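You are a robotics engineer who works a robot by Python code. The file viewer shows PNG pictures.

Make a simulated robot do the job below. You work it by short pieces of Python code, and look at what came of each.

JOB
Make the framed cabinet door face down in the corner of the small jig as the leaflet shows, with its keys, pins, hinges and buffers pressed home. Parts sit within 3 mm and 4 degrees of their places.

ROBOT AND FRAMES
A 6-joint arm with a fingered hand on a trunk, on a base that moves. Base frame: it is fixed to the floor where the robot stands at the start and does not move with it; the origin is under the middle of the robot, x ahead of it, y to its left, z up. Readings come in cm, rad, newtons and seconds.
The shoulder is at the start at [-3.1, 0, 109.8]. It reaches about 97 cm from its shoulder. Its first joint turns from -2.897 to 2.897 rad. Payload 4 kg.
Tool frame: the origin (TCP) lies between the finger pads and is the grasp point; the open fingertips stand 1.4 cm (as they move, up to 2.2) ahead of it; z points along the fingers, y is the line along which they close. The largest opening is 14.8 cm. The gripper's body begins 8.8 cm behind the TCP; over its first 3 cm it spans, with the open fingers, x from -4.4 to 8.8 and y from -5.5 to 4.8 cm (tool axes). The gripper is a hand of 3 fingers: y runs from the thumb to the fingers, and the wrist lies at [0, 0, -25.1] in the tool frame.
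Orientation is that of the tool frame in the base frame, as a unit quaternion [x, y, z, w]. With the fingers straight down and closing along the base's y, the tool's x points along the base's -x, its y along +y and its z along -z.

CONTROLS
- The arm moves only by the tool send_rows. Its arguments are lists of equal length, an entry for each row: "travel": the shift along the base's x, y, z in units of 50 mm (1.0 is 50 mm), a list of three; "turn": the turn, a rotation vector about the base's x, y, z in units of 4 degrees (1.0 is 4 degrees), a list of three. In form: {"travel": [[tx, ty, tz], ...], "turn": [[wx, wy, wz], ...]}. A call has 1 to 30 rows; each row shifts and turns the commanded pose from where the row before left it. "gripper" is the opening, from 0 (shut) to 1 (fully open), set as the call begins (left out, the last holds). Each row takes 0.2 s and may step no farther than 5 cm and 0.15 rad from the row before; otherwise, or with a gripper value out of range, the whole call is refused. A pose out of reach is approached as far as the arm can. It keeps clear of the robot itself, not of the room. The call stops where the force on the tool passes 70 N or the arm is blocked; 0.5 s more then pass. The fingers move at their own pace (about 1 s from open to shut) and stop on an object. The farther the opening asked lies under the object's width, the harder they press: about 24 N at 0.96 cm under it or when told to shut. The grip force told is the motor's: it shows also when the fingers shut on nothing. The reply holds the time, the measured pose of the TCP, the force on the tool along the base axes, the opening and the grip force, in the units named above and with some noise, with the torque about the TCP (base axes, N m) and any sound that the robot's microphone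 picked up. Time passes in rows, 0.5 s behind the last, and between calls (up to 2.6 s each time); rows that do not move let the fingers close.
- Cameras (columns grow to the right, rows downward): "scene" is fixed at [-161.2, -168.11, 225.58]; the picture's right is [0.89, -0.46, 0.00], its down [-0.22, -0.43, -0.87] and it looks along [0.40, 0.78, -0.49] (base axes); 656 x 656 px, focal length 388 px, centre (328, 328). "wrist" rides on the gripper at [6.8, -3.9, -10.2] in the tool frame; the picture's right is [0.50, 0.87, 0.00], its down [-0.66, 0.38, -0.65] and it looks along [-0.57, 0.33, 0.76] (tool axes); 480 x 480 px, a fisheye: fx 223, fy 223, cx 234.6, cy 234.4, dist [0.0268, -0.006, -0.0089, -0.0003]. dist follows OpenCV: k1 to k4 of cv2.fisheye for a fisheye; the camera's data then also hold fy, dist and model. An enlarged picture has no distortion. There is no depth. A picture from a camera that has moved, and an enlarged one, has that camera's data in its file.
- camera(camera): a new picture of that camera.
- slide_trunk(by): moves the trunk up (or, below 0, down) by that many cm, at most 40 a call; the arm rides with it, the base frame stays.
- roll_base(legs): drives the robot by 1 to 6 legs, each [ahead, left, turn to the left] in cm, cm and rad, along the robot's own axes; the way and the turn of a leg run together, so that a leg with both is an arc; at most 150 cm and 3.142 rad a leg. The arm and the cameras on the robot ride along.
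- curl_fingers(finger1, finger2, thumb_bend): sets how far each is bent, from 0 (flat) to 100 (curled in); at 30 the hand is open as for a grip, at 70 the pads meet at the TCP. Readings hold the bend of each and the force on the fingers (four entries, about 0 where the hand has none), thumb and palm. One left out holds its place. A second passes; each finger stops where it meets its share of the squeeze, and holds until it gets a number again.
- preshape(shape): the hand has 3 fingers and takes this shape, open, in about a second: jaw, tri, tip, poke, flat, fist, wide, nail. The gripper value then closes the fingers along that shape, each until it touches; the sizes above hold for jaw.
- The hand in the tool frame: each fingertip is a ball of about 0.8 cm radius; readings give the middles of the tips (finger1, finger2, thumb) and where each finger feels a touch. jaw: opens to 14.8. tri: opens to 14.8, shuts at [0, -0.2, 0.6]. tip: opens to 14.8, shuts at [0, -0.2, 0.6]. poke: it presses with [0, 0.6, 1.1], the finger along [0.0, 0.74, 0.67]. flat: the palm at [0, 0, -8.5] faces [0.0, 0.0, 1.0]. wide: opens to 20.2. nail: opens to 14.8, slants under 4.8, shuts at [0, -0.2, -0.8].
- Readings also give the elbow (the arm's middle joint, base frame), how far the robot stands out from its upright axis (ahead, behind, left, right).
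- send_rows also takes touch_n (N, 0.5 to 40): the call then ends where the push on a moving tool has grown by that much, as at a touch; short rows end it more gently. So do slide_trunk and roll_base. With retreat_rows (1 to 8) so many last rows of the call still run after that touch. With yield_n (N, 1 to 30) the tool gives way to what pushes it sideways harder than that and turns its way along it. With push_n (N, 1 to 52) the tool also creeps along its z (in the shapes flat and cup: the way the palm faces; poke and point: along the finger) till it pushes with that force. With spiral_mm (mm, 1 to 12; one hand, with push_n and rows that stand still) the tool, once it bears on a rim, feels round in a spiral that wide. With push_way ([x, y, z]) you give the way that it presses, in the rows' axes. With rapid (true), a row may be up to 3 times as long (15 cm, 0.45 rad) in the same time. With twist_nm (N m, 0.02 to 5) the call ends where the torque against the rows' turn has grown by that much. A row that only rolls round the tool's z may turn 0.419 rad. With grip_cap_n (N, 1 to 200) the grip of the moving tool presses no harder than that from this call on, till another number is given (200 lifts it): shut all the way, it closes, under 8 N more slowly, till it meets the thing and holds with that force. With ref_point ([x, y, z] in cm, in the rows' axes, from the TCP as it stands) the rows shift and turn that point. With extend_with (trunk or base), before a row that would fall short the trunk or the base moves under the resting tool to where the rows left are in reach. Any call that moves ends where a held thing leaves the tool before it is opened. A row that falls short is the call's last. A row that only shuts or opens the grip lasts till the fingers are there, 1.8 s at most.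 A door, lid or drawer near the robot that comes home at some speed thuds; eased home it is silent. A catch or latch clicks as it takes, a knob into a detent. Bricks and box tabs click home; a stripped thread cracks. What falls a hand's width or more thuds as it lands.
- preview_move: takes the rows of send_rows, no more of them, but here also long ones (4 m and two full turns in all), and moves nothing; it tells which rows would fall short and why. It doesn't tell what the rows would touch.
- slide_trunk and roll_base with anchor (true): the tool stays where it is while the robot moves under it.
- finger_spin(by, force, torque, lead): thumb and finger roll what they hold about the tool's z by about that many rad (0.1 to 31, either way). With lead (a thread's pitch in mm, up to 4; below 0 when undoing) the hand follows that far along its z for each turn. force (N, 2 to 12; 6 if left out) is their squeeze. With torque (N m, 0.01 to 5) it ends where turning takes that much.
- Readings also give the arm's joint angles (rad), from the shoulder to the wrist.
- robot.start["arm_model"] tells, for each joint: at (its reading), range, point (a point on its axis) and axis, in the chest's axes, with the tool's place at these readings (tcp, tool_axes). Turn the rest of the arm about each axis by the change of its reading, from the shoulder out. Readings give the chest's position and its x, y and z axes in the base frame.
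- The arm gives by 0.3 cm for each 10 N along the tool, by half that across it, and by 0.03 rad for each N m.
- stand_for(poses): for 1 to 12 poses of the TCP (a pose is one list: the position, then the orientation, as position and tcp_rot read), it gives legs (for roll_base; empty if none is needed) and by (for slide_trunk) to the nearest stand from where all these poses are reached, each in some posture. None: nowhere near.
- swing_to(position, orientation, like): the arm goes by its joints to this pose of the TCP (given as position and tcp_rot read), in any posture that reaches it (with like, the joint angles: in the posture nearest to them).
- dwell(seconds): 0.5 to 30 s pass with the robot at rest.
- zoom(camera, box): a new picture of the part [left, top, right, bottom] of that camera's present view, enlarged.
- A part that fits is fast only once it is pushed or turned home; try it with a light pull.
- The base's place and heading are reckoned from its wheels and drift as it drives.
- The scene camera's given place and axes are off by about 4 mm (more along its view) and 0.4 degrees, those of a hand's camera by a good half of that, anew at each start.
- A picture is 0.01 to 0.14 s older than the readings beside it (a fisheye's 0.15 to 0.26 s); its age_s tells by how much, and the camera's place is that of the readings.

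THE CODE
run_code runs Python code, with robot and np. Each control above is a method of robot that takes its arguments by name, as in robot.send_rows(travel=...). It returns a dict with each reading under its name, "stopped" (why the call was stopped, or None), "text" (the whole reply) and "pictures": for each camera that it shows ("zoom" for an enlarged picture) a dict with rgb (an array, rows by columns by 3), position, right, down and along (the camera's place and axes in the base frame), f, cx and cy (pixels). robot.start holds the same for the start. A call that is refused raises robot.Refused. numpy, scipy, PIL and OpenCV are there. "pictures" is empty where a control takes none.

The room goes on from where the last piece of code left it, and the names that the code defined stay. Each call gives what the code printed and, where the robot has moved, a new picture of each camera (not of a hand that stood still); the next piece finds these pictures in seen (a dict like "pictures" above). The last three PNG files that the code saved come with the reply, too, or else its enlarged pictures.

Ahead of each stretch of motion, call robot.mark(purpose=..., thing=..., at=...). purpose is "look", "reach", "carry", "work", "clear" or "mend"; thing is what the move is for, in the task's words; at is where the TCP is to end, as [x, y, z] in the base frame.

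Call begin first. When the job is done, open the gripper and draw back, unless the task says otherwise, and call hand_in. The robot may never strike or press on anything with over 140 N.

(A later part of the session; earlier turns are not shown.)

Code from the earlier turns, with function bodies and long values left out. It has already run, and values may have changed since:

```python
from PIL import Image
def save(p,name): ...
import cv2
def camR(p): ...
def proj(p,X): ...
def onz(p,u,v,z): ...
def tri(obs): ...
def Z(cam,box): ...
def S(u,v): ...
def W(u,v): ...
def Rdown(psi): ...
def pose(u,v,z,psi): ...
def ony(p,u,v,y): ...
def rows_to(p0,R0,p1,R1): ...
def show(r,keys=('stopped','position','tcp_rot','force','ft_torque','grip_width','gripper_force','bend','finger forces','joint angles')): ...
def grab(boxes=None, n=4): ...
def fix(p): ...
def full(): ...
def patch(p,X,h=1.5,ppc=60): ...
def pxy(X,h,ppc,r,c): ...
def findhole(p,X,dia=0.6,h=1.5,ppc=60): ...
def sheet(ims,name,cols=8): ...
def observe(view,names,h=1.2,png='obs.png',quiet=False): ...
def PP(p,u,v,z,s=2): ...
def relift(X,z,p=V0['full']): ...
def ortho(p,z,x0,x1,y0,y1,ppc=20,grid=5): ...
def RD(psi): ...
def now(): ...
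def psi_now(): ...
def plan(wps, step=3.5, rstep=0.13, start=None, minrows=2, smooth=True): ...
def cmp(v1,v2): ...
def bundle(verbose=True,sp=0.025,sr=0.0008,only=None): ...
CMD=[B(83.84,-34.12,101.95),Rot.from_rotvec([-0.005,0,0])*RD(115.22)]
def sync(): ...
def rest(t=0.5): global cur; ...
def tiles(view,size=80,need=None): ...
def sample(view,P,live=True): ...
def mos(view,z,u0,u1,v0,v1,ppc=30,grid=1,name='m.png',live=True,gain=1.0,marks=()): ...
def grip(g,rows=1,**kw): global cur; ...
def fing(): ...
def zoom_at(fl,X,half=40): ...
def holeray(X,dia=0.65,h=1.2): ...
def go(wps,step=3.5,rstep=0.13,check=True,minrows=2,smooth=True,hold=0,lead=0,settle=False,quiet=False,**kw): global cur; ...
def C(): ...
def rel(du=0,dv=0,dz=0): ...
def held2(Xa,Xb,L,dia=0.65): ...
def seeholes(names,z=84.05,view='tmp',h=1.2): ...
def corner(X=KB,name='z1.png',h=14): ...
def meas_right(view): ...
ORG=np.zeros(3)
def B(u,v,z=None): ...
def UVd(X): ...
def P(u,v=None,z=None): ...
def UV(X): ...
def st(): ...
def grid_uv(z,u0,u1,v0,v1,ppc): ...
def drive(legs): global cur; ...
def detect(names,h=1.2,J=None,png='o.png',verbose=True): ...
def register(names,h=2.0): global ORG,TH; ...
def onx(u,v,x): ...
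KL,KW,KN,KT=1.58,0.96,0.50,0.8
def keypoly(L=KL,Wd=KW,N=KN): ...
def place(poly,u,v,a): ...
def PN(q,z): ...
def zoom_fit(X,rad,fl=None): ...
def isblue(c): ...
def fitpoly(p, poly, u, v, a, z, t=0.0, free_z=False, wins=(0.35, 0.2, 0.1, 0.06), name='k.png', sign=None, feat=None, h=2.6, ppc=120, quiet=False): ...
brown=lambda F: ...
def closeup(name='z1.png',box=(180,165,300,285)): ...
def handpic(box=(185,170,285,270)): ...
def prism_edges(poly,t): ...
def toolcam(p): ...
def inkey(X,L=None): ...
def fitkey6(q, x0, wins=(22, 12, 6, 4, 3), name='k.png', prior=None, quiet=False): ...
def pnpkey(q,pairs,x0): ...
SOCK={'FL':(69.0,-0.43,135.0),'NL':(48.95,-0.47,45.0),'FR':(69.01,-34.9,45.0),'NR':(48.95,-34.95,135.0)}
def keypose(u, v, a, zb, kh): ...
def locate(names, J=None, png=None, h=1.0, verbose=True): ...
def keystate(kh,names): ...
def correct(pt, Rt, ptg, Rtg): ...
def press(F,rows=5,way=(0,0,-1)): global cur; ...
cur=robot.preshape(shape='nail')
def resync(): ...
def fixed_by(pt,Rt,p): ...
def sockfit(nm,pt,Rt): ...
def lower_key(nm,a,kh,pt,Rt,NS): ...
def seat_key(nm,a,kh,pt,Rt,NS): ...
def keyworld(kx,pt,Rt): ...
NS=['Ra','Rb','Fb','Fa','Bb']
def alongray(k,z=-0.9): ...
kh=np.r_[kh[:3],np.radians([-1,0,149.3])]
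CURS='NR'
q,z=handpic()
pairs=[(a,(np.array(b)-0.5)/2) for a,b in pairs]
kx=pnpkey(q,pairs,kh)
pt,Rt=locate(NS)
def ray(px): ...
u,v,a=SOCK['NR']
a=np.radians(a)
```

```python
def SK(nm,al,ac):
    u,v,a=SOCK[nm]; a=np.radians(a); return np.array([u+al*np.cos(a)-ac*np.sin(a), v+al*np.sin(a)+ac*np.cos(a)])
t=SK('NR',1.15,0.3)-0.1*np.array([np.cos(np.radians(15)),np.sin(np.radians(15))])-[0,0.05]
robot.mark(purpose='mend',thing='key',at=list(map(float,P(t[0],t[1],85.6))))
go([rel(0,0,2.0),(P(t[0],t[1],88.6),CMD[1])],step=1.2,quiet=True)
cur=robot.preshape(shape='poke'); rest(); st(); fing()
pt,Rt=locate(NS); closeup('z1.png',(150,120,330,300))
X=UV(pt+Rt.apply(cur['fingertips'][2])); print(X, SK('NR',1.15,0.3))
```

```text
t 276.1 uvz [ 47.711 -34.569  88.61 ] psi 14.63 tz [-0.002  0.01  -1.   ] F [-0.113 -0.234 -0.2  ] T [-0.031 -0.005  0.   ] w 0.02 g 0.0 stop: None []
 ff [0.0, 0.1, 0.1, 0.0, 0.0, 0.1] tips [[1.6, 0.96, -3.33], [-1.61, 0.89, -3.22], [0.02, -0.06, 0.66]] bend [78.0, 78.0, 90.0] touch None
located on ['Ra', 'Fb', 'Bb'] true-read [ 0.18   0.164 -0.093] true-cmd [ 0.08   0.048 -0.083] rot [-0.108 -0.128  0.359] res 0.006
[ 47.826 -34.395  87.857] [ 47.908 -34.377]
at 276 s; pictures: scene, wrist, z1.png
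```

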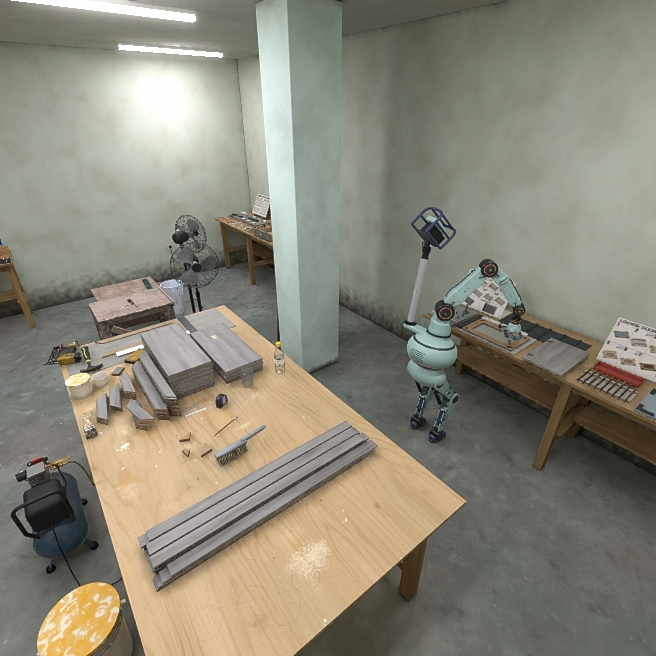

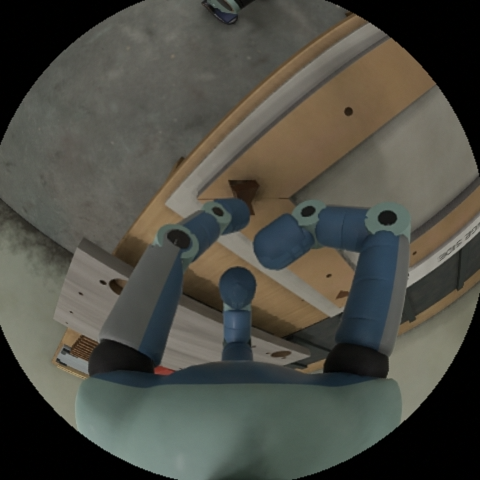

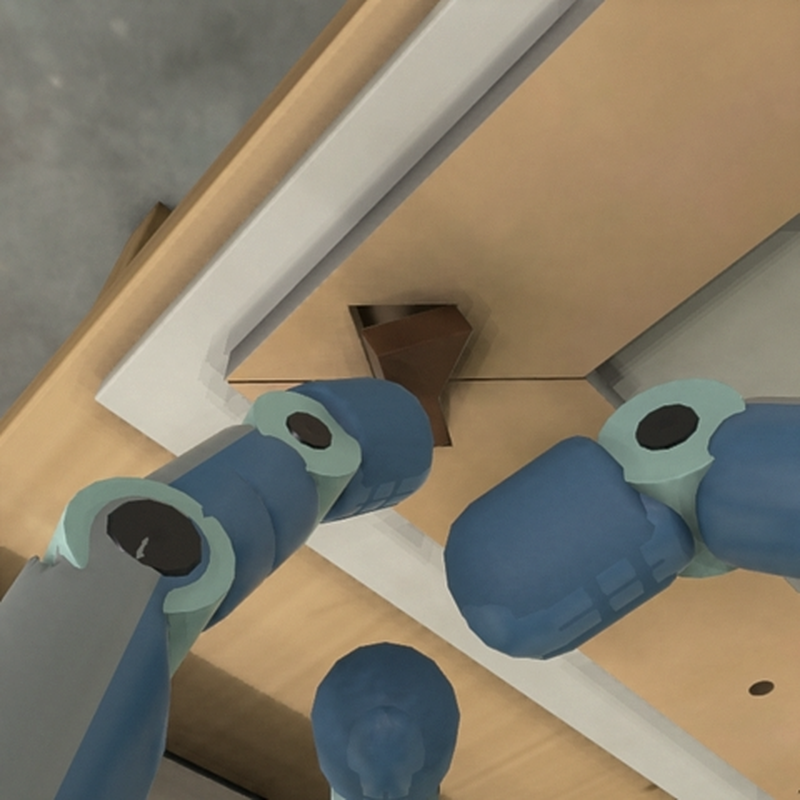

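```python
go([rel(0.04,0,-1.3),rel(0.04,0,-3.0)],step=0.4,touch_n=5,settle=True); fing(); closeup('z1.png',(165,150,315,300))
```

```text
t 279.1 uvz [ 47.868 -34.658  86.12 ] psi 14.63 tz [-0.002  0.01  -1.   ] F [0.567 0.102 0.83 ] T [0.002 0.01  0.03 ] w 0.02 g 0.1 stop: stopped in row 10: the force on the tool changed by as much as was asked; the commanded pose now lies on the row's line, as far along as the tool got []
 ff [0.1, 0.0, 0.1, 0.0, 1.4, 0.1] tips [[1.6, 0.96, -3.33], [-1.61, 0.89, -3.22], [0.01, 0.01, 0.53]] bend [78.0, 78.0, 89.0] touch [None, None, [-0.26, 0.03, 1.42]]
at 279 s; pictures: scene, wrist, z1.png
```

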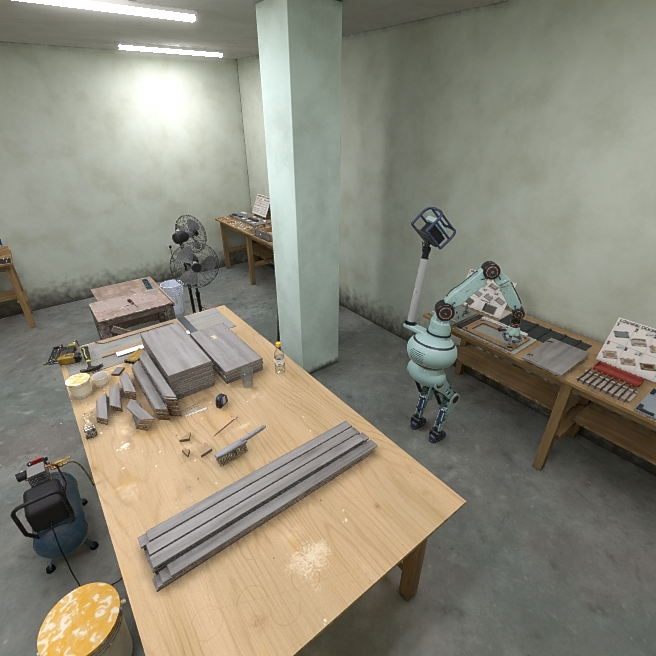

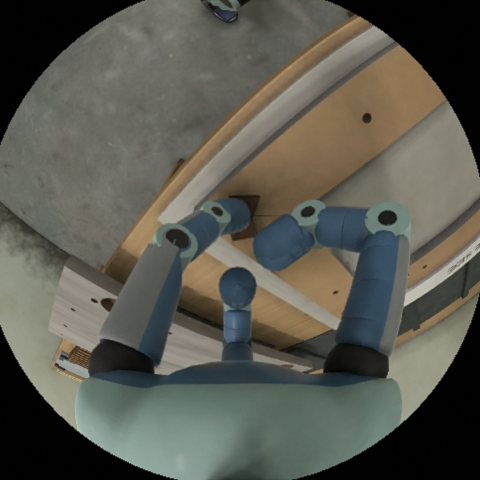

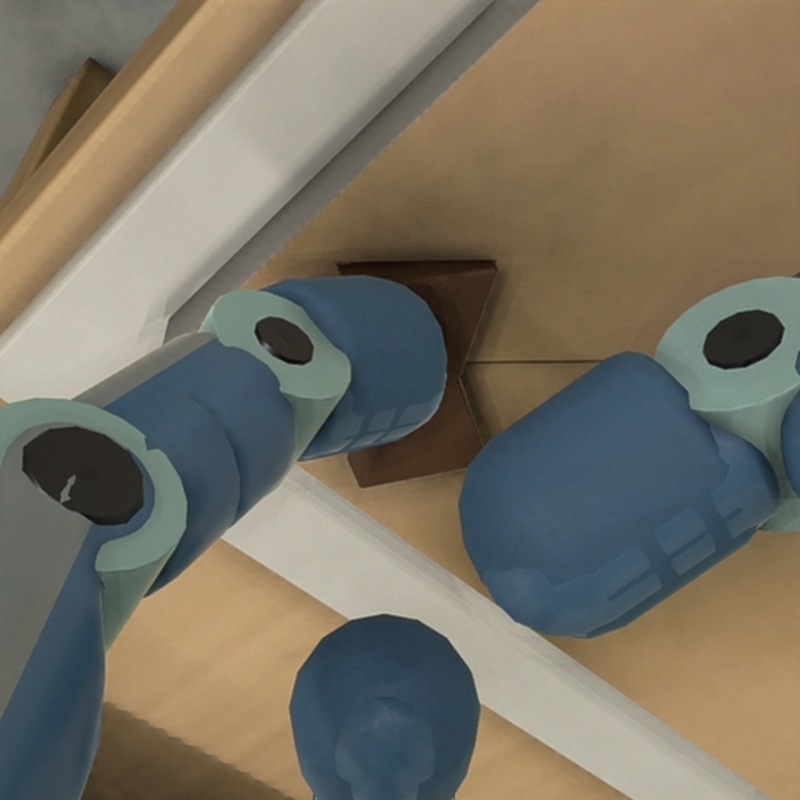

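```python
d=0.2*np.array([np.cos(np.radians(45)),np.sin(np.radians(45))])
go([rel(d[0],d[1],0)],step=0.04,lead=3,hold=3,push_n=7,push_way=[0,0,-1],settle=True); fing(); closeup('z1.png',(165,150,315,300))
```

```text
t 282.4 uvz [ 47.995 -34.345  85.35 ] psi 14.53 tz [-0.005  0.01  -1.   ] F [-0.688 -1.066  9.   ] T [-0.021 -0.006  0.   ] w 0.02 g 0.1 stop: None []
 ff [0.0, 0.0, 0.1, 0.0, 7.9, 0.0] tips [[1.6, 0.96, -3.33], [-1.61, 0.89, -3.22], [0.02, 0.03, 0.55]] bend [78.0, 78.0, 90.0] touch [None, None, [-0.33, 0.17, 1.33]]
at 282 s; pictures: scene, wrist, z1.png
```

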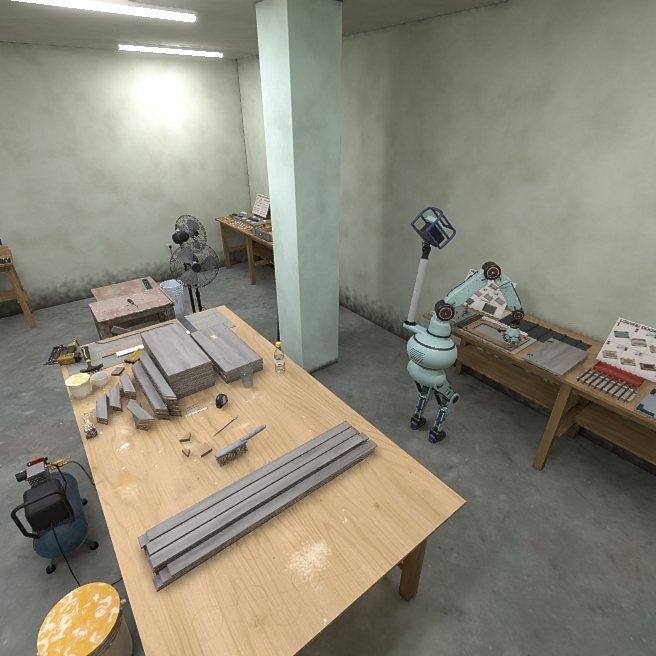

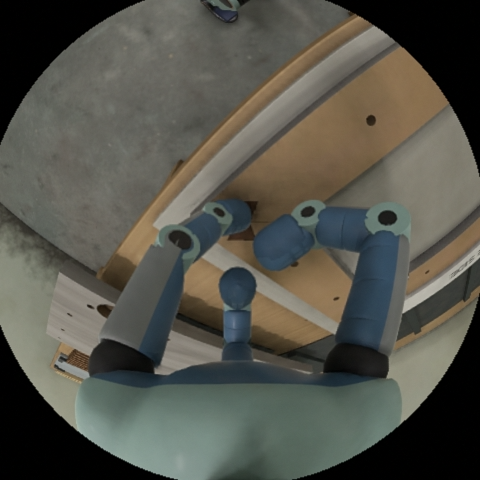

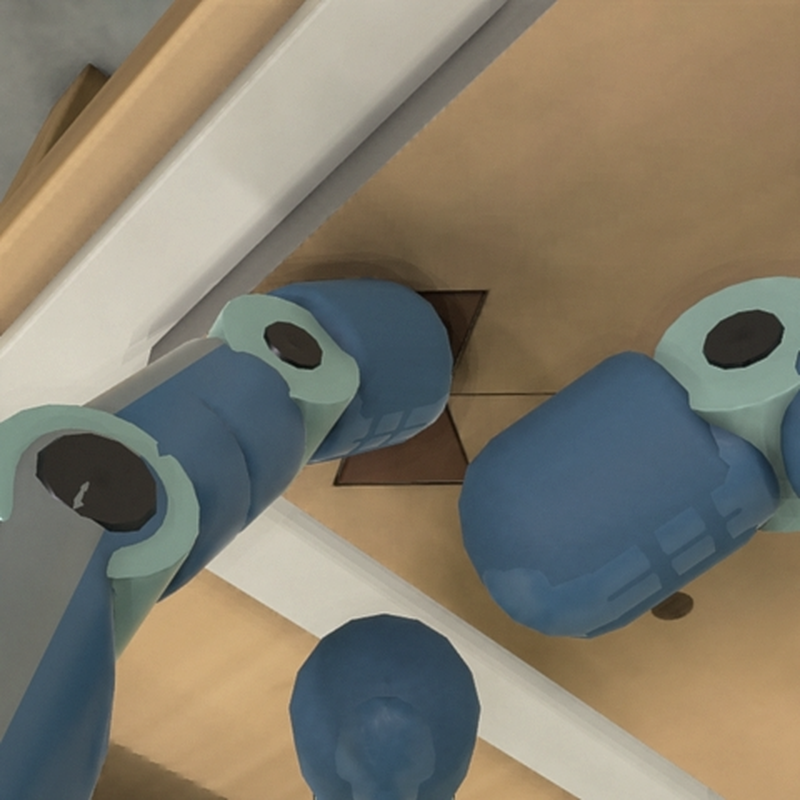

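```python
def presskey(nm,via=None,F=22):
    u,v,_=SOCK[nm]; t=(u-0.1,v-0.05)
    robot.mark(purpose='work',thing='key',at=list(map(float,P(t[0],t[1],85.4))))
    R=CMD[1]
    wps=[(w,R) for w in (via or [])]+[(P(t[0],t[1],86.0),R)]
    go(wps,step=3.0 if via and len(via)>1 else 0.6,quiet=True)
    go([(P(t[0],t[1],85.0),R)],step=0.35,touch_n=4,quiet=True); print('touch z',now()[0][2])
    press(F,rows=6)
resync()
presskey('NR',via=[CMD[0]+B(0.1,-0.1,0.7)])
p=now()[0]; resync()
presskey('NL',via=[p+B(0,0.5,2.2),P(48.84,-2,87.6)])
closeup('z1.png',(165,150,315,300))
```

```text
touch z 85.41
t 286.8 uvz [ 48.766 -35.204  85.39 ] psi 14.63 tz [-0.003  0.006 -1.   ] F [-5.594 -0.606 18.5  ] T [-0.045 -0.023  0.01 ] w 0.02 g 0.2 stop: None []
 ff [0.1, 0.1, 0.0, 0.0, 24.0, 0.1] tips [[1.6, 0.96, -3.33], [-1.61, 0.89, -3.22], [0.04, 0.16, 0.5]] bend [78.0, 78.0, 91.0] touch [None, None, [-0.09, 0.46, 1.36]]
[]
touch z 85.52
t 292.9 uvz [48.808 -0.43  85.4  ] psi 14.53 tz [-0.003  0.011 -1.   ] F [-1.729 -1.266 18.94 ] T [-0.002 -0.071  0.   ] w 0.02 g 0.1 stop: None []
 ff [0.1, 0.0, 0.1, 0.0, 23.6, 0.0] tips [[1.6, 0.96, -3.33], [-1.61, 0.89, -3.22], [0.0, 0.17, 0.49]] bend [78.0, 78.0, 91.0] touch [None, None, [-0.07, 0.3, 1.42]]
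[]
at 293 s; pictures: scene, wrist, z1.png
```

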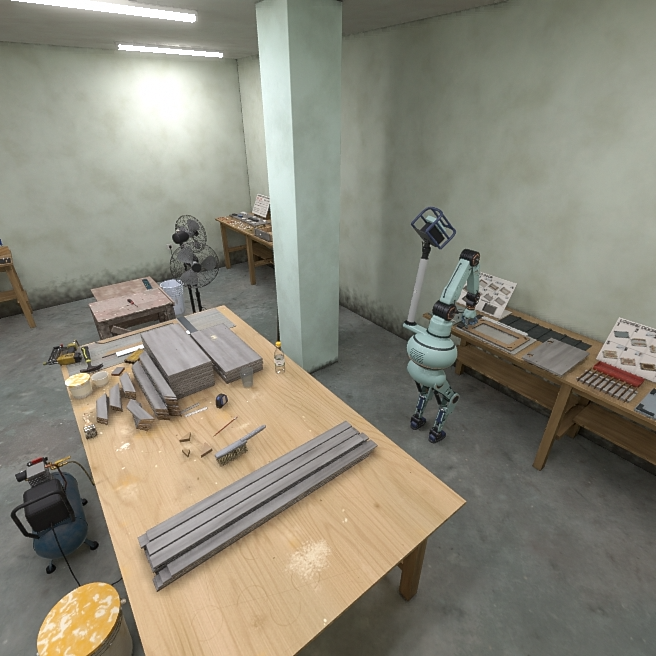

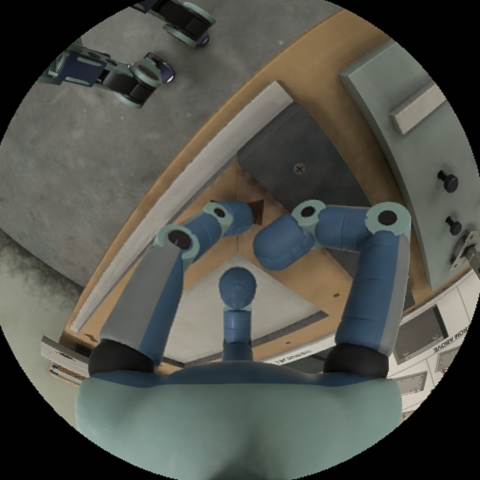

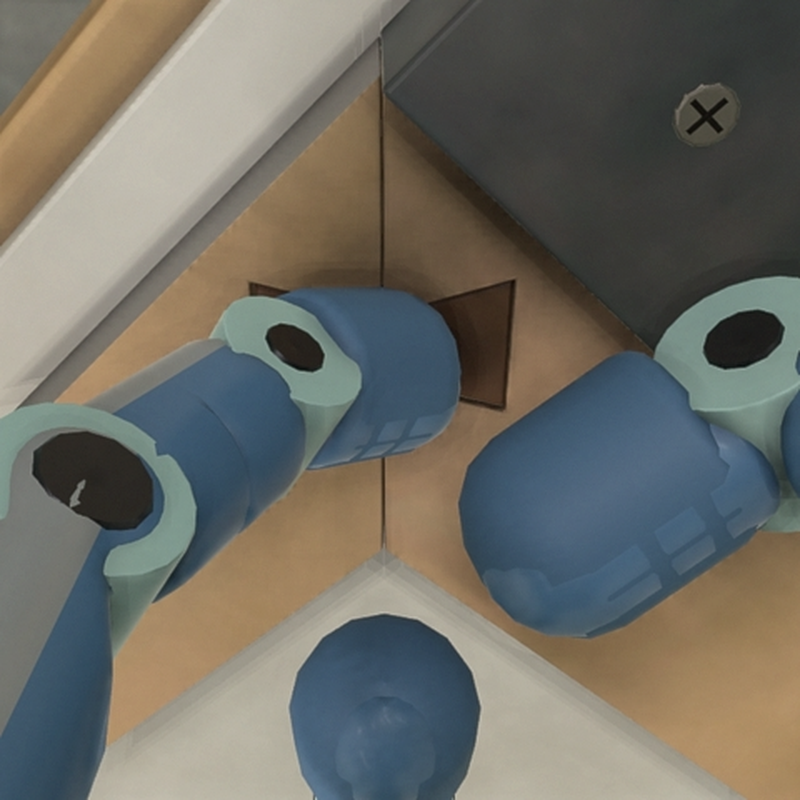

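```python
p=now()[0]; resync()
presskey('FR',via=[p+B(0.3,-0.5,2.2),P(68.0,-33.4,87.6)])
closeup('z1.png',(165,150,315,300))
```

```text
touch z 85.37
t 299.4 uvz [ 68.859 -34.688  85.28 ] psi 14.63 tz [-0.002  0.007 -1.   ] F [-4.203 -0.784 18.38 ] T [-0.02  -0.057 -0.03 ] w 0.02 g 0.1 stop: None []
 ff [0.0, 0.0, 0.0, 0.0, 23.1, 0.0] tips [[1.6, 0.96, -3.33], [-1.61, 0.89, -3.22], [-0.03, 0.25, 0.48]] bend [78.0, 78.0, 92.0] touch [None, None, [-0.17, 0.43, 1.38]]
[]
at 299 s; pictures: scene, wrist, z1.png
```

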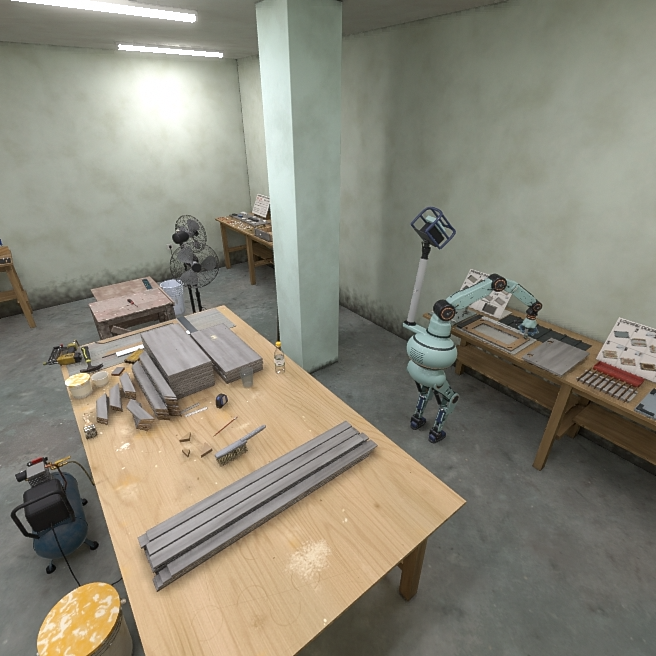

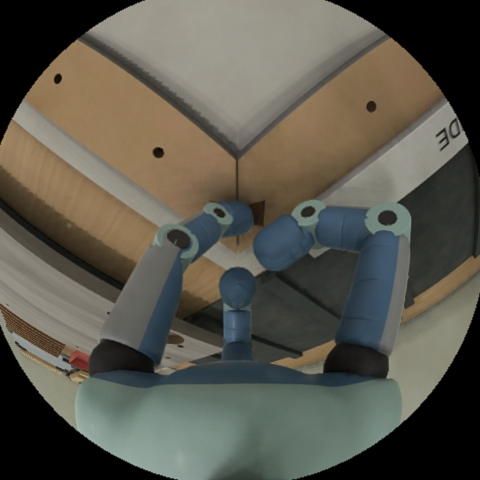

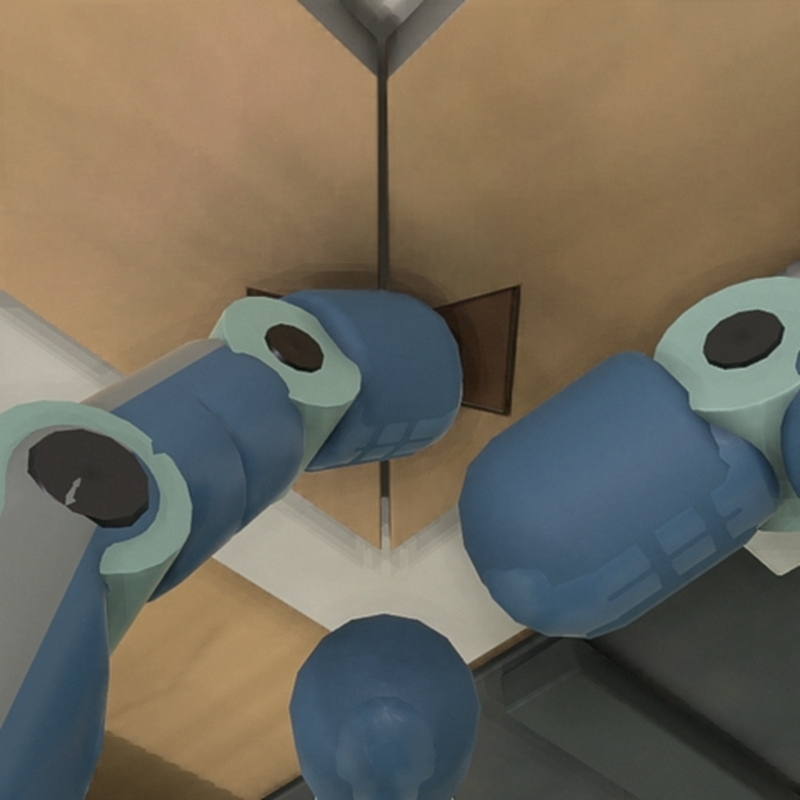

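```python
fl=full()
ims=[]
for X in [(46,-49,84.5),(56,-49,84.5),(66,-49,84.5),(77,-49,84.5)]:
    z=zoom_fit(P(*X),6.5)
    ims.append(np.clip(z['rgb']*1.5,0,255).astype(np.uint8))
Image.fromarray(np.vstack([np.hstack(ims[:2]),np.hstack(ims[2:])])).save('a.png')
z=Z('scene',[500,300,640,440]); Image.fromarray(z['rgb']).resize((1000,1000),Image.LANCZOS).save('b.png')
```

```text
at 299 s; pictures: a.png, b.png
```

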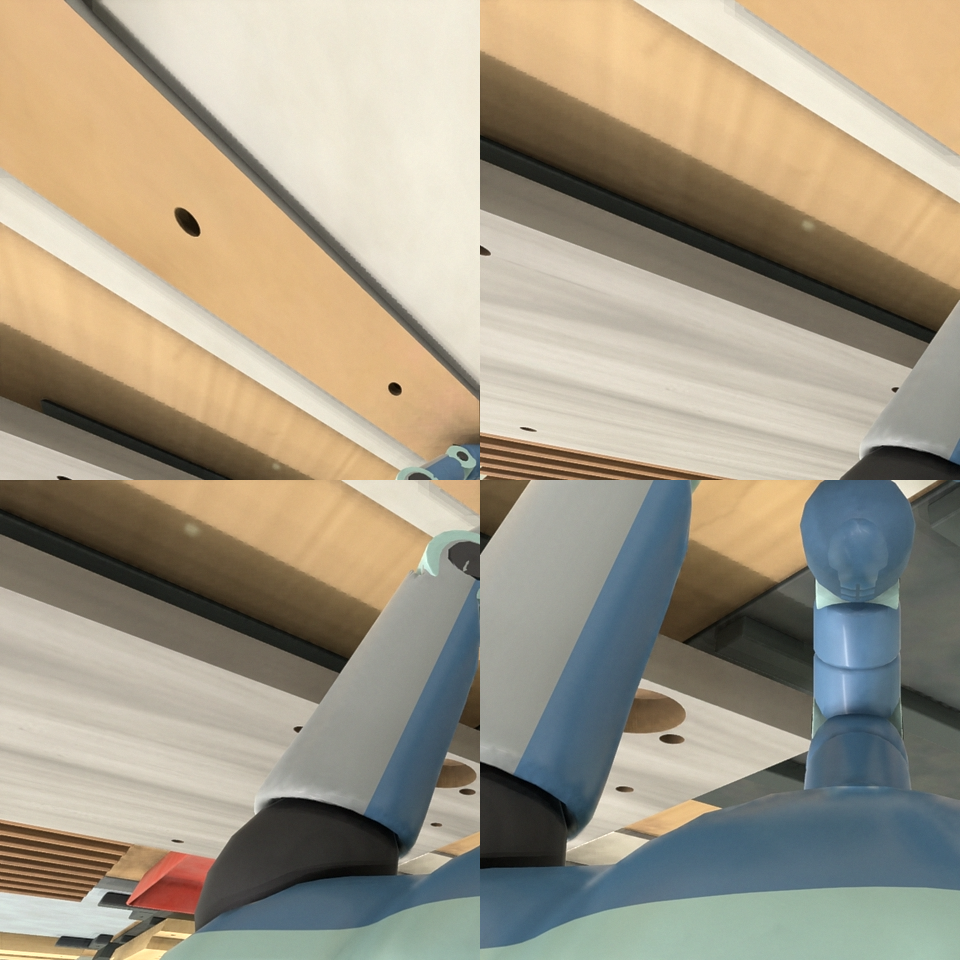

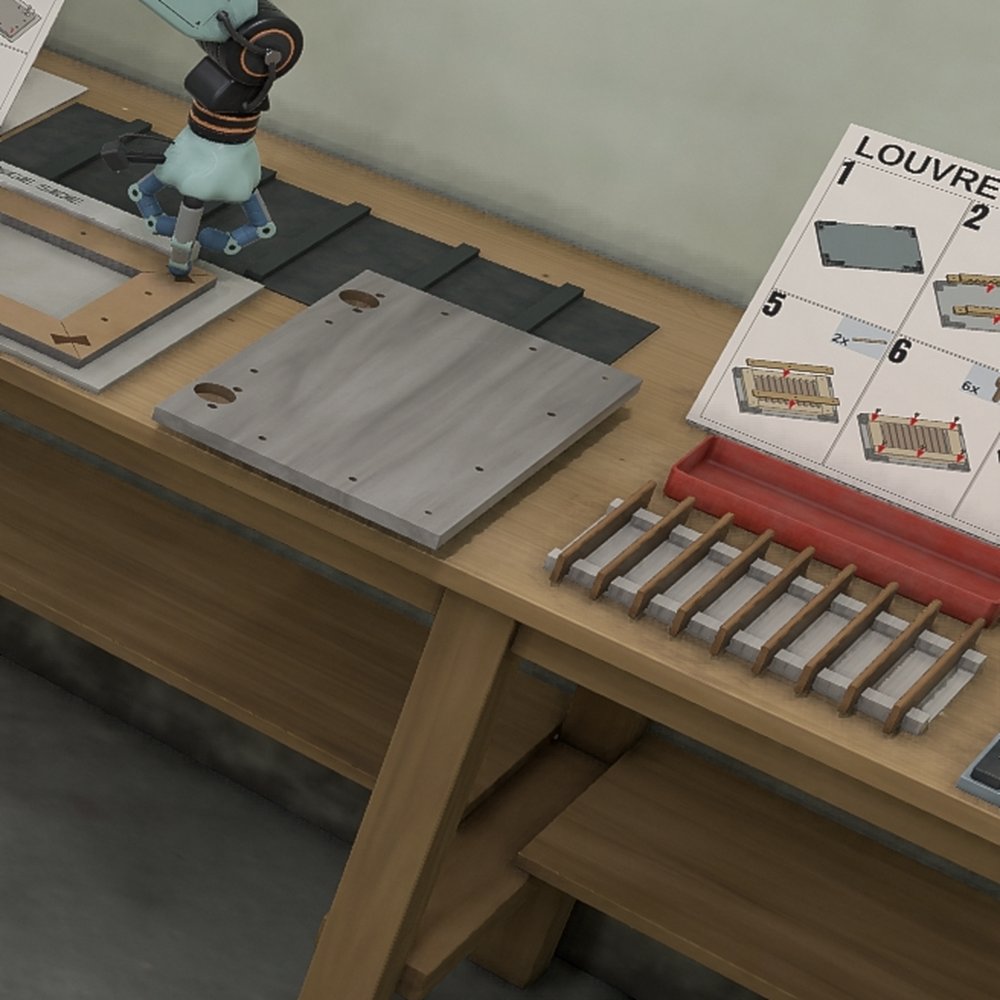

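```python
def side(view,v,u0,u1,z0,z1,ppc=40,gain=1.5,name='s.png'):
    uu=np.arange(u0,u1,1/ppc); zz=np.arange(z1,z0,-1/ppc); U,Zz=np.meshgrid(uu,zz)
    X=U[...,None]*B(1,0,0)+v*B(0,1,0)+Zz[...,None]*np.array([0,0,1.])+ORG
    im=np.clip(sample(view,X)*gain,0,255).astype(np.uint8)
    for z in np.arange(np.ceil(z0),z1,0.5):
        r=int((z1-z)*ppc); cv2.line(im,(0,r),(10,r),(255,255,0),1); cv2.putText(im,'%g'%z,(12,r+4),0,0.35,(255,255,0),1)
    for u in np.arange(np.ceil(u0),u1,1):
        c=int((u-u0)*ppc); cv2.line(im,(c,0),(c,8),(255,255,0),1); cv2.putText(im,'%g'%u,(c-8,20),0,0.35,(255,255,0),1)
    if name: Image.fromarray(im).save(name)
    return im
side('V28',-47.62,42,66,80,88,gain=2.2,name='a.png')
mos('V28',82.2,40,82,-62,-36,ppc=24,gain=2.0,name='b.png')
print(UV(fix(full())['position']))
```

```text
[ 62.927 -29.268  95.514]
at 299 s; pictures: a.png, b.png
```

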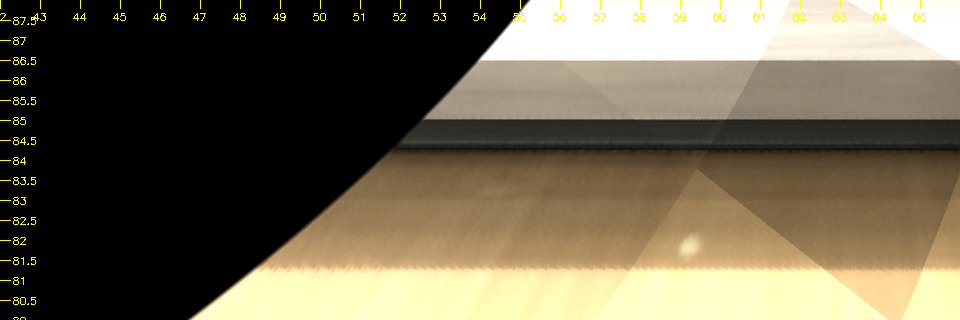

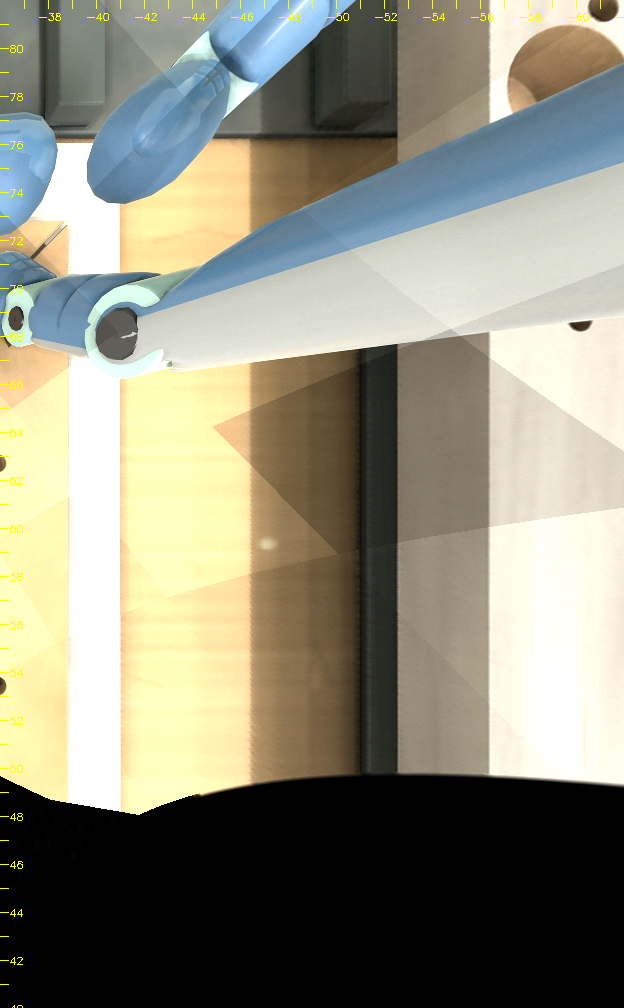

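```python
PL,PW=19.8,12.575
def R2(a): return np.array([[np.cos(a),-np.sin(a)],[np.sin(a),np.cos(a)]])
HB=np.array([-13.7,12.0])   # pinch point in the panel's frame (x long, +y cup side)
def trail(c,phi,path,rho,ds=0.1):
    c=np.array(c,float); out=[]
    for tg in path:
        tg=np.array(tg,float)
        while True:
            r=R2(phi)@HB; h=c+r; d=tg-h; n=np.linalg.norm(d)
            if n<1e-3: break
            d*=min(1,ds/n); rp=np.array([-r[1],r[0]]); w=(rp@d)/(rho**2+r@r); phi+=w; c=h+d-R2(phi)@HB
            out.append((c.copy(),phi))
    return out
def corners(c,phi): return np.array([c+R2(phi)@[a*PL,b*PW] for a,b in((-1,1),(1,1),(1,-1),(-1,-1))])
def draw(runs,name='a.png',every=70):
    ppc=10; im=np.full((620,1000,3),255,np.uint8); T=lambda p:(int((12-p[1])*ppc),int((88-p[0])*ppc))
    def rect(u0,u1,v0,v1,col,t=1): cv2.rectangle(im,T((u0,v0)),T((u1,v1)),col,t)
    rect(45,109,-100,20,(200,160,100)); rect(46.4,71.56,-37.45,2.12,(150,100,0),2); rect(51.5,66.46,-32.35,-2.98,(150,100,0)); rect(71.56,75.56,-33.5,2.12,(150,150,150),-1); rect(46.2,75.56,2.12,6.1,(60,60,60),-1); rect(48,72,-69.1,-51.3,(0,0,0)); rect(46,66,-100,-77,(255,0,0))
    for out,col in runs:
        for c,phi in out[::every]+[out[-1]]:
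            cv2.polylines(im,[np.array([T(p) for p in corners(c,phi)])],True,col,1); cv2.circle(im,T(c),3,col,-1); cv2.circle(im,T(c+R2(phi)@HB),3,(255,0,255),-1)
    Image.fromarray(im).save(name)
path=[(45,-40),(45.5,-32),(48,-24),(53,-16),(59,-9)]
for rho in (9,14):
    out=trail((60,-60.2),0,path,rho)
    for c,phi in out[::50]+[out[-1]]: print(rho,'H',(c+R2(phi)@HB).round(1),'C',c.round(1),'%.0f'%np.degrees(phi),corners(c,phi).round(1).tolist())
draw([(trail((60,-60.2),0,path,11),(0,0,255))])
```

```text
9 H [ 46.3 -48.1] C [ 60.  -60.1] -0 [[40.2, -47.5], [79.8, -47.6], [79.7, -72.8], [40.1, -72.7]]
9 H [ 45.5 -43.2] C [ 57.5 -56.9] -8 [[39.5, -41.8], [78.8, -47.0], [75.5, -71.9], [36.2, -66.7]]
9 H [ 45.1 -38.3] C [ 55.4 -53.3] -14 [[39.3, -36.2], [77.7, -46.1], [71.5, -70.4], [33.1, -60.6]]
9 H [ 45.4 -33.3] C [ 53.8 -49.5] -22 [[40.0, -30.5], [76.8, -45.1], [67.6, -68.5], [30.7, -53.9]]
9 H [ 46.6 -28.6] C [ 52.7 -45.7] -29 [[41.5, -25.1], [76.1, -44.3], [63.9, -66.3], [29.3, -47.1]]
9 H [ 48.1 -23.8] C [ 52.1 -41.6] -36 [[43.5, -19.8], [75.5, -43.1], [60.7, -63.4], [28.7, -40.1]]
9 H [ 50.8 -19.6] C [ 52.2 -37.7] -44 [[46.8, -14.9], [75.1, -42.6], [57.6, -60.6], [29.2, -32.9]]
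9 H [ 53.5 -15.5] C [ 52.6 -33.7] -51 [[50.1, -10.3], [74.8, -41.3], [55.2, -57.0], [30.5, -26.1]]
9 H [ 56.7 -11.7] C [ 53.6 -29.6] -58 [[54.0, -6.2], [74.7, -39.9], [53.3, -53.1], [32.6, -19.3]]
9 H [59. -9.] C [ 54.6 -26.7] -63 [[56.7, -3.3], [74.8, -38.5], [52.5, -50.0], [34.4, -14.8]]
14 H [ 46.3 -48.1] C [ 60.  -60.1] -0 [[40.2, -47.5], [79.8, -47.6], [79.7, -72.8], [40.1, -72.7]]
14 H [ 45.5 -43.2] C [ 57.9 -56.5] -6 [[39.5, -42.0], [78.9, -46.1], [76.2, -71.1], [36.9, -67.0]]
14 H [ 45.1 -38.3] C [ 56.1 -52.8] -12 [[39.2, -36.5], [78.0, -44.5], [73.0, -69.1], [34.2, -61.1]]
14 H [ 45.4 -33.3] C [ 54.8 -48.9] -18 [[39.8, -30.9], [77.5, -42.9], [69.9, -66.9], [32.1, -54.9]]
14 H [ 46.6 -28.6] C [ 54.2 -45.1] -24 [[41.2, -25.5], [77.4, -41.7], [67.1, -64.7], [31.0, -48.5]]
14 H [ 48.1 -23.8] C [ 53.9 -41.1] -30 [[43.1, -20.2], [77.3, -40.3], [64.6, -62.0], [30.4, -41.9]]
14 H [ 50.8 -19.6] C [ 54.3 -37.5] -38 [[46.3, -15.4], [77.7, -39.6], [62.3, -59.5], [30.9, -35.3]]
14 H [ 53.5 -15.5] C [ 55.  -33.6] -44 [[49.5, -10.8], [77.9, -38.3], [60.5, -56.4], [32.0, -28.9]]
14 H [ 56.7 -11.7] C [ 56.1 -29.9] -51 [[53.3, -6.6], [78.4, -37.2], [59.0, -53.2], [33.8, -22.5]]
14 H [59. -9.] C [ 57.1 -27.1] -55 [[56.0, -3.7], [78.8, -36.0], [58.2, -50.5], [35.4, -18.2]]
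at 299 s; pictures: a.png
```

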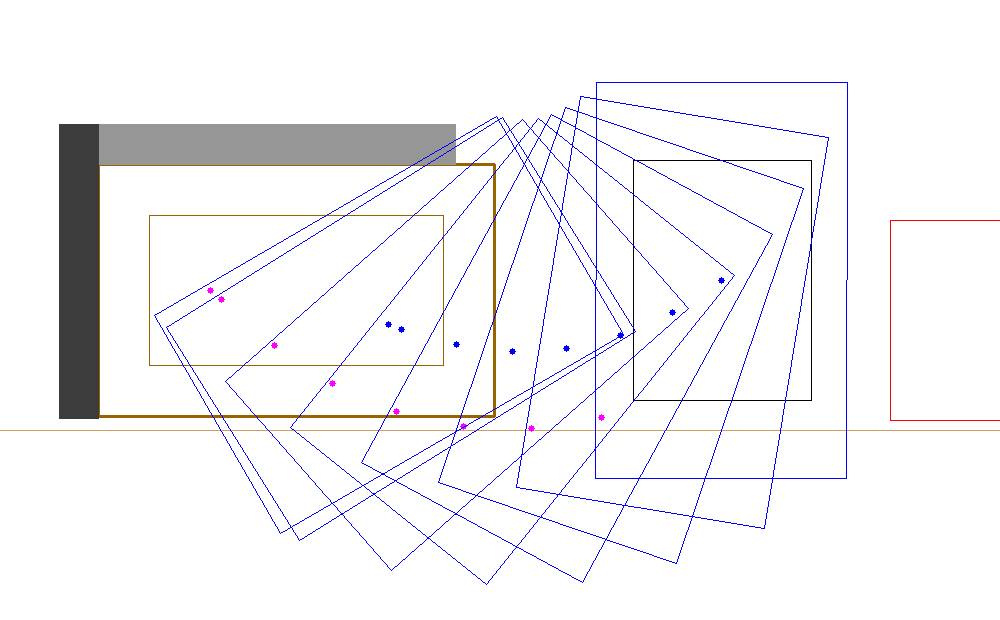

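```python
resync()
robot.mark(purpose='clear',thing='key',at=list(map(float,P(66,-36,91.5))))
go([rel(0,0,2.5),(P(66,-36,91.5),RD(30))],step=2.0,quiet=True)
cur=robot.preshape(shape='jaw'); rest(); st()
pt,Rt=locate(['fR','fL','Ba','Bb','Ra','Rb','Fb','Fa','La','Lb'],png='o.png')
d=detect(['fR','fL','Ba','Bb','Ra','Rb','Fb','Fa','La','Lb','p8','p7','p1','p2'])
mos('V29',84.07,44,80,-56,-20,ppc=26,gain=1.2,name='m.png');
```

```text
t 302.4 uvz [ 66.345 -36.138  90.34 ] psi 30.08 tz [ 0.003 -0.002 -1.   ] F [0.091 0.167 0.22 ] T [-0.005 -0.03  -0.04 ] w 14.77 g 0.0 stop: None []
located on ['fR', 'Ra', 'Rb'] true-read [ 0.065  0.19  -0.133] true-cmd [ 0.41   0.052 -1.293] rot [-0.098  0.209 -0.104] res 0.052
  fR off [-0.23  -0.022] d 0.676
  Ra off [-0.332 -0.133] d 0.657
  Rb off [-0.295 -0.106] d 0.656
  p8 off [-0.175  0.089] d 0.674
  p7 off [-0.105  0.063] d 0.669
  p1 off [-0.254  0.157] d 0.671
at 302 s; pictures: scene, wrist, o.png, m.png
```

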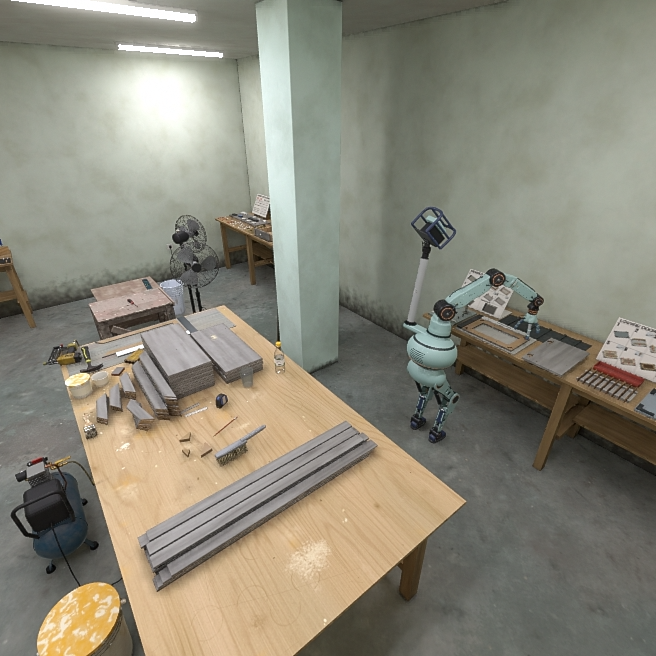

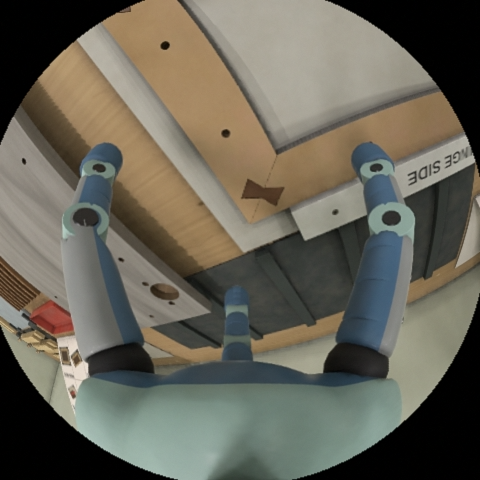

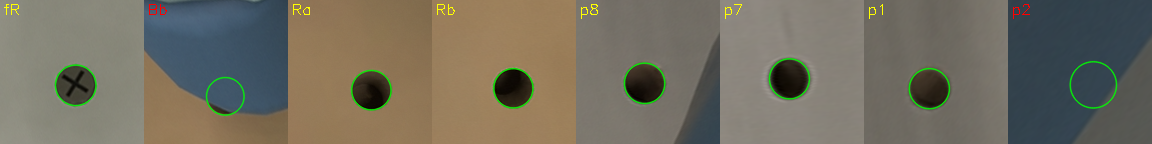

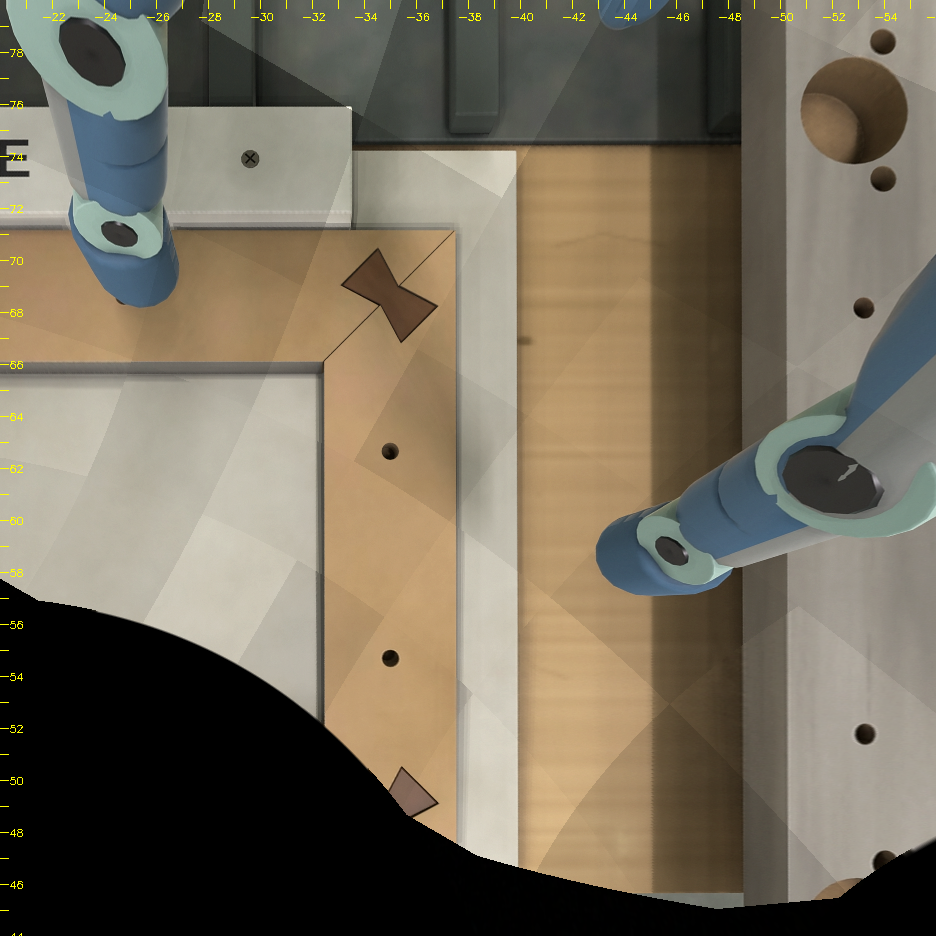

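```python
resync()
robot.mark(purpose='reach',thing='panel',at=list(map(float,P(46.3,-47.55,86.9))))
go([(P(56,-43,91.0),RD(60)),(P(46.3,-47.55,90.0),RD(90))],step=2.5,gripper=0.207,settle=True); fing()
d=detect(['fR','Bb','Ra','Rb','Fb','p8','p7','p1','p2','p6','p5','p4','p3'])
mos('V30',86.53,38,56,-60,-42,ppc=50,gain=1.2,name='m.png');
```

```text
t 305.6 uvz [ 46.034 -47.546  90.22 ] psi 89.98 tz [ 0.002  0.002 -1.   ] F [ 0.234  0.172 -0.09 ] T [-0.021 -0.006 -0.01 ] w 2.91 g 0.0 stop: None []
 ff [0.0, 0.0, 0.0, 0.1, 0.0, 0.1] tips [[2.02, 1.22, 0.61], [-2.02, 1.14, 0.65], [-0.01, -2.3, 0.7]] bend [62.0, 62.0, 62.0] touch None
  Bb off [-0.051  0.179] d 0.658
  Ra off [-0.101 -0.014] d 0.649
  Rb off [-0.122  0.023] d 0.659
  p2 off [0.096 0.059] d 0.671
  p6 off [0.053 0.056] d 0.693
  p5 off [0.038 0.069] d 0.686
  p3 off [0.079 0.07 ] d 0.676
at 306 s; pictures: scene, wrist, o.png, m.png
```

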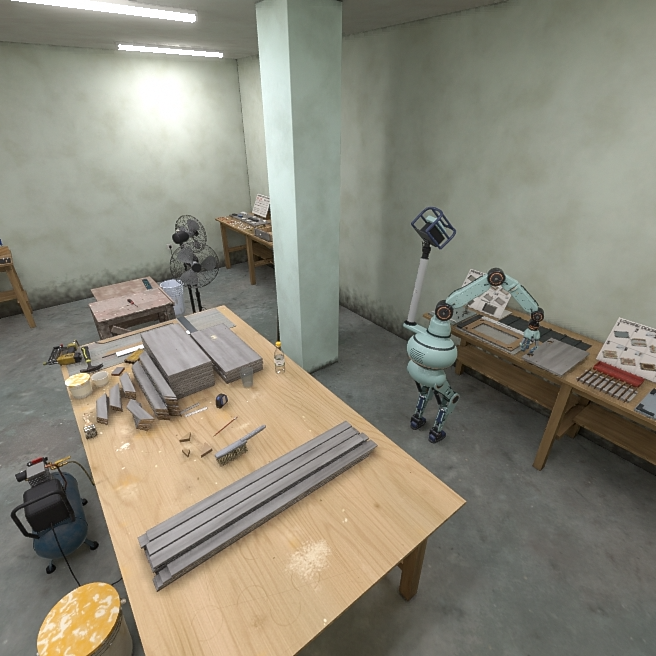

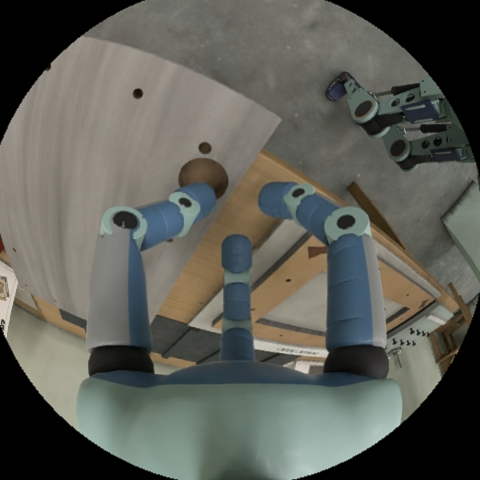

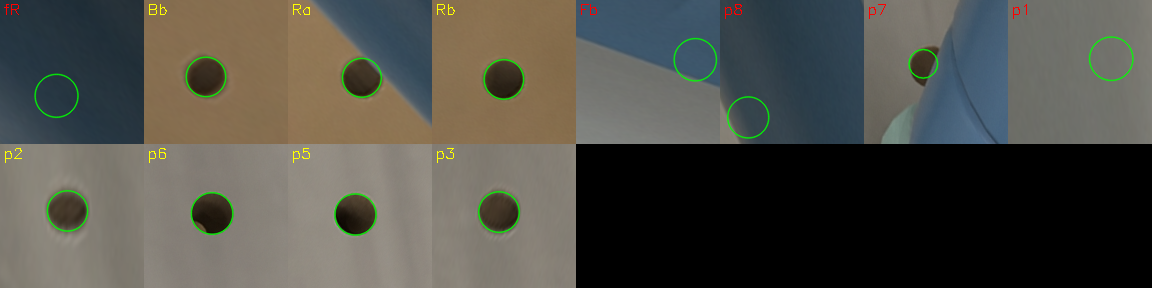

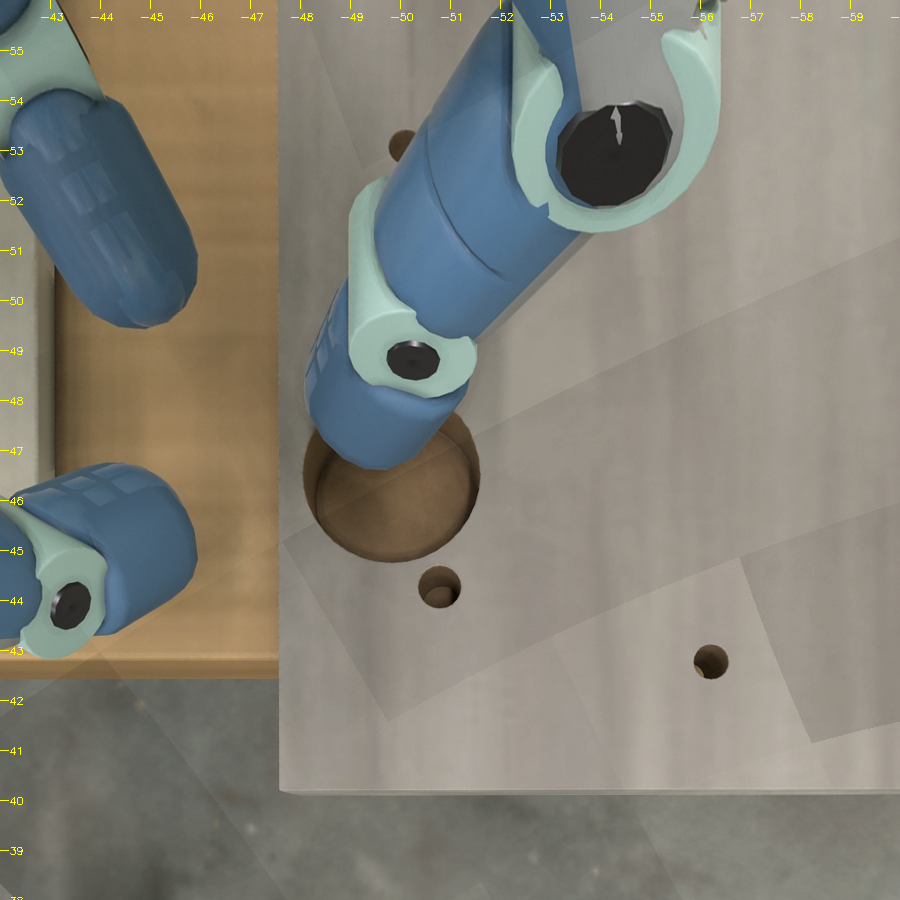

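```python
dlt=P(46.5,-47.52,88.6)-now()[0]
p1=CMD[0]+dlt
go([(p1,CMD[1]),(p1+[0,0,-1.9],CMD[1])],step=0.5,touch_n=2.5,settle=True); fing(); closeup('z1.png',(160,150,320,310))
```

```text
t 308.6 uvz [ 46.504 -47.417  86.81 ] psi 89.98 tz [ 0.002  0.002 -1.   ] F [ 0.148 -0.25   0.23 ] T [-0.008  0.012 -0.02 ] w 3.04 g 0.1 stop: stopped in row 9: the force on the tool changed by as much as was asked; the commanded pose now lies on the row's line, as far along as the tool got []
 ff [0.1, 0.0, 0.1, 0.1, 0.4, 0.1] tips [[2.02, 1.22, 0.61], [-2.02, 1.14, 0.65], [-0.01, -2.3, 0.7]] bend [62.0, 62.0, 62.0] touch None
at 309 s; pictures: scene, wrist, z1.png
```

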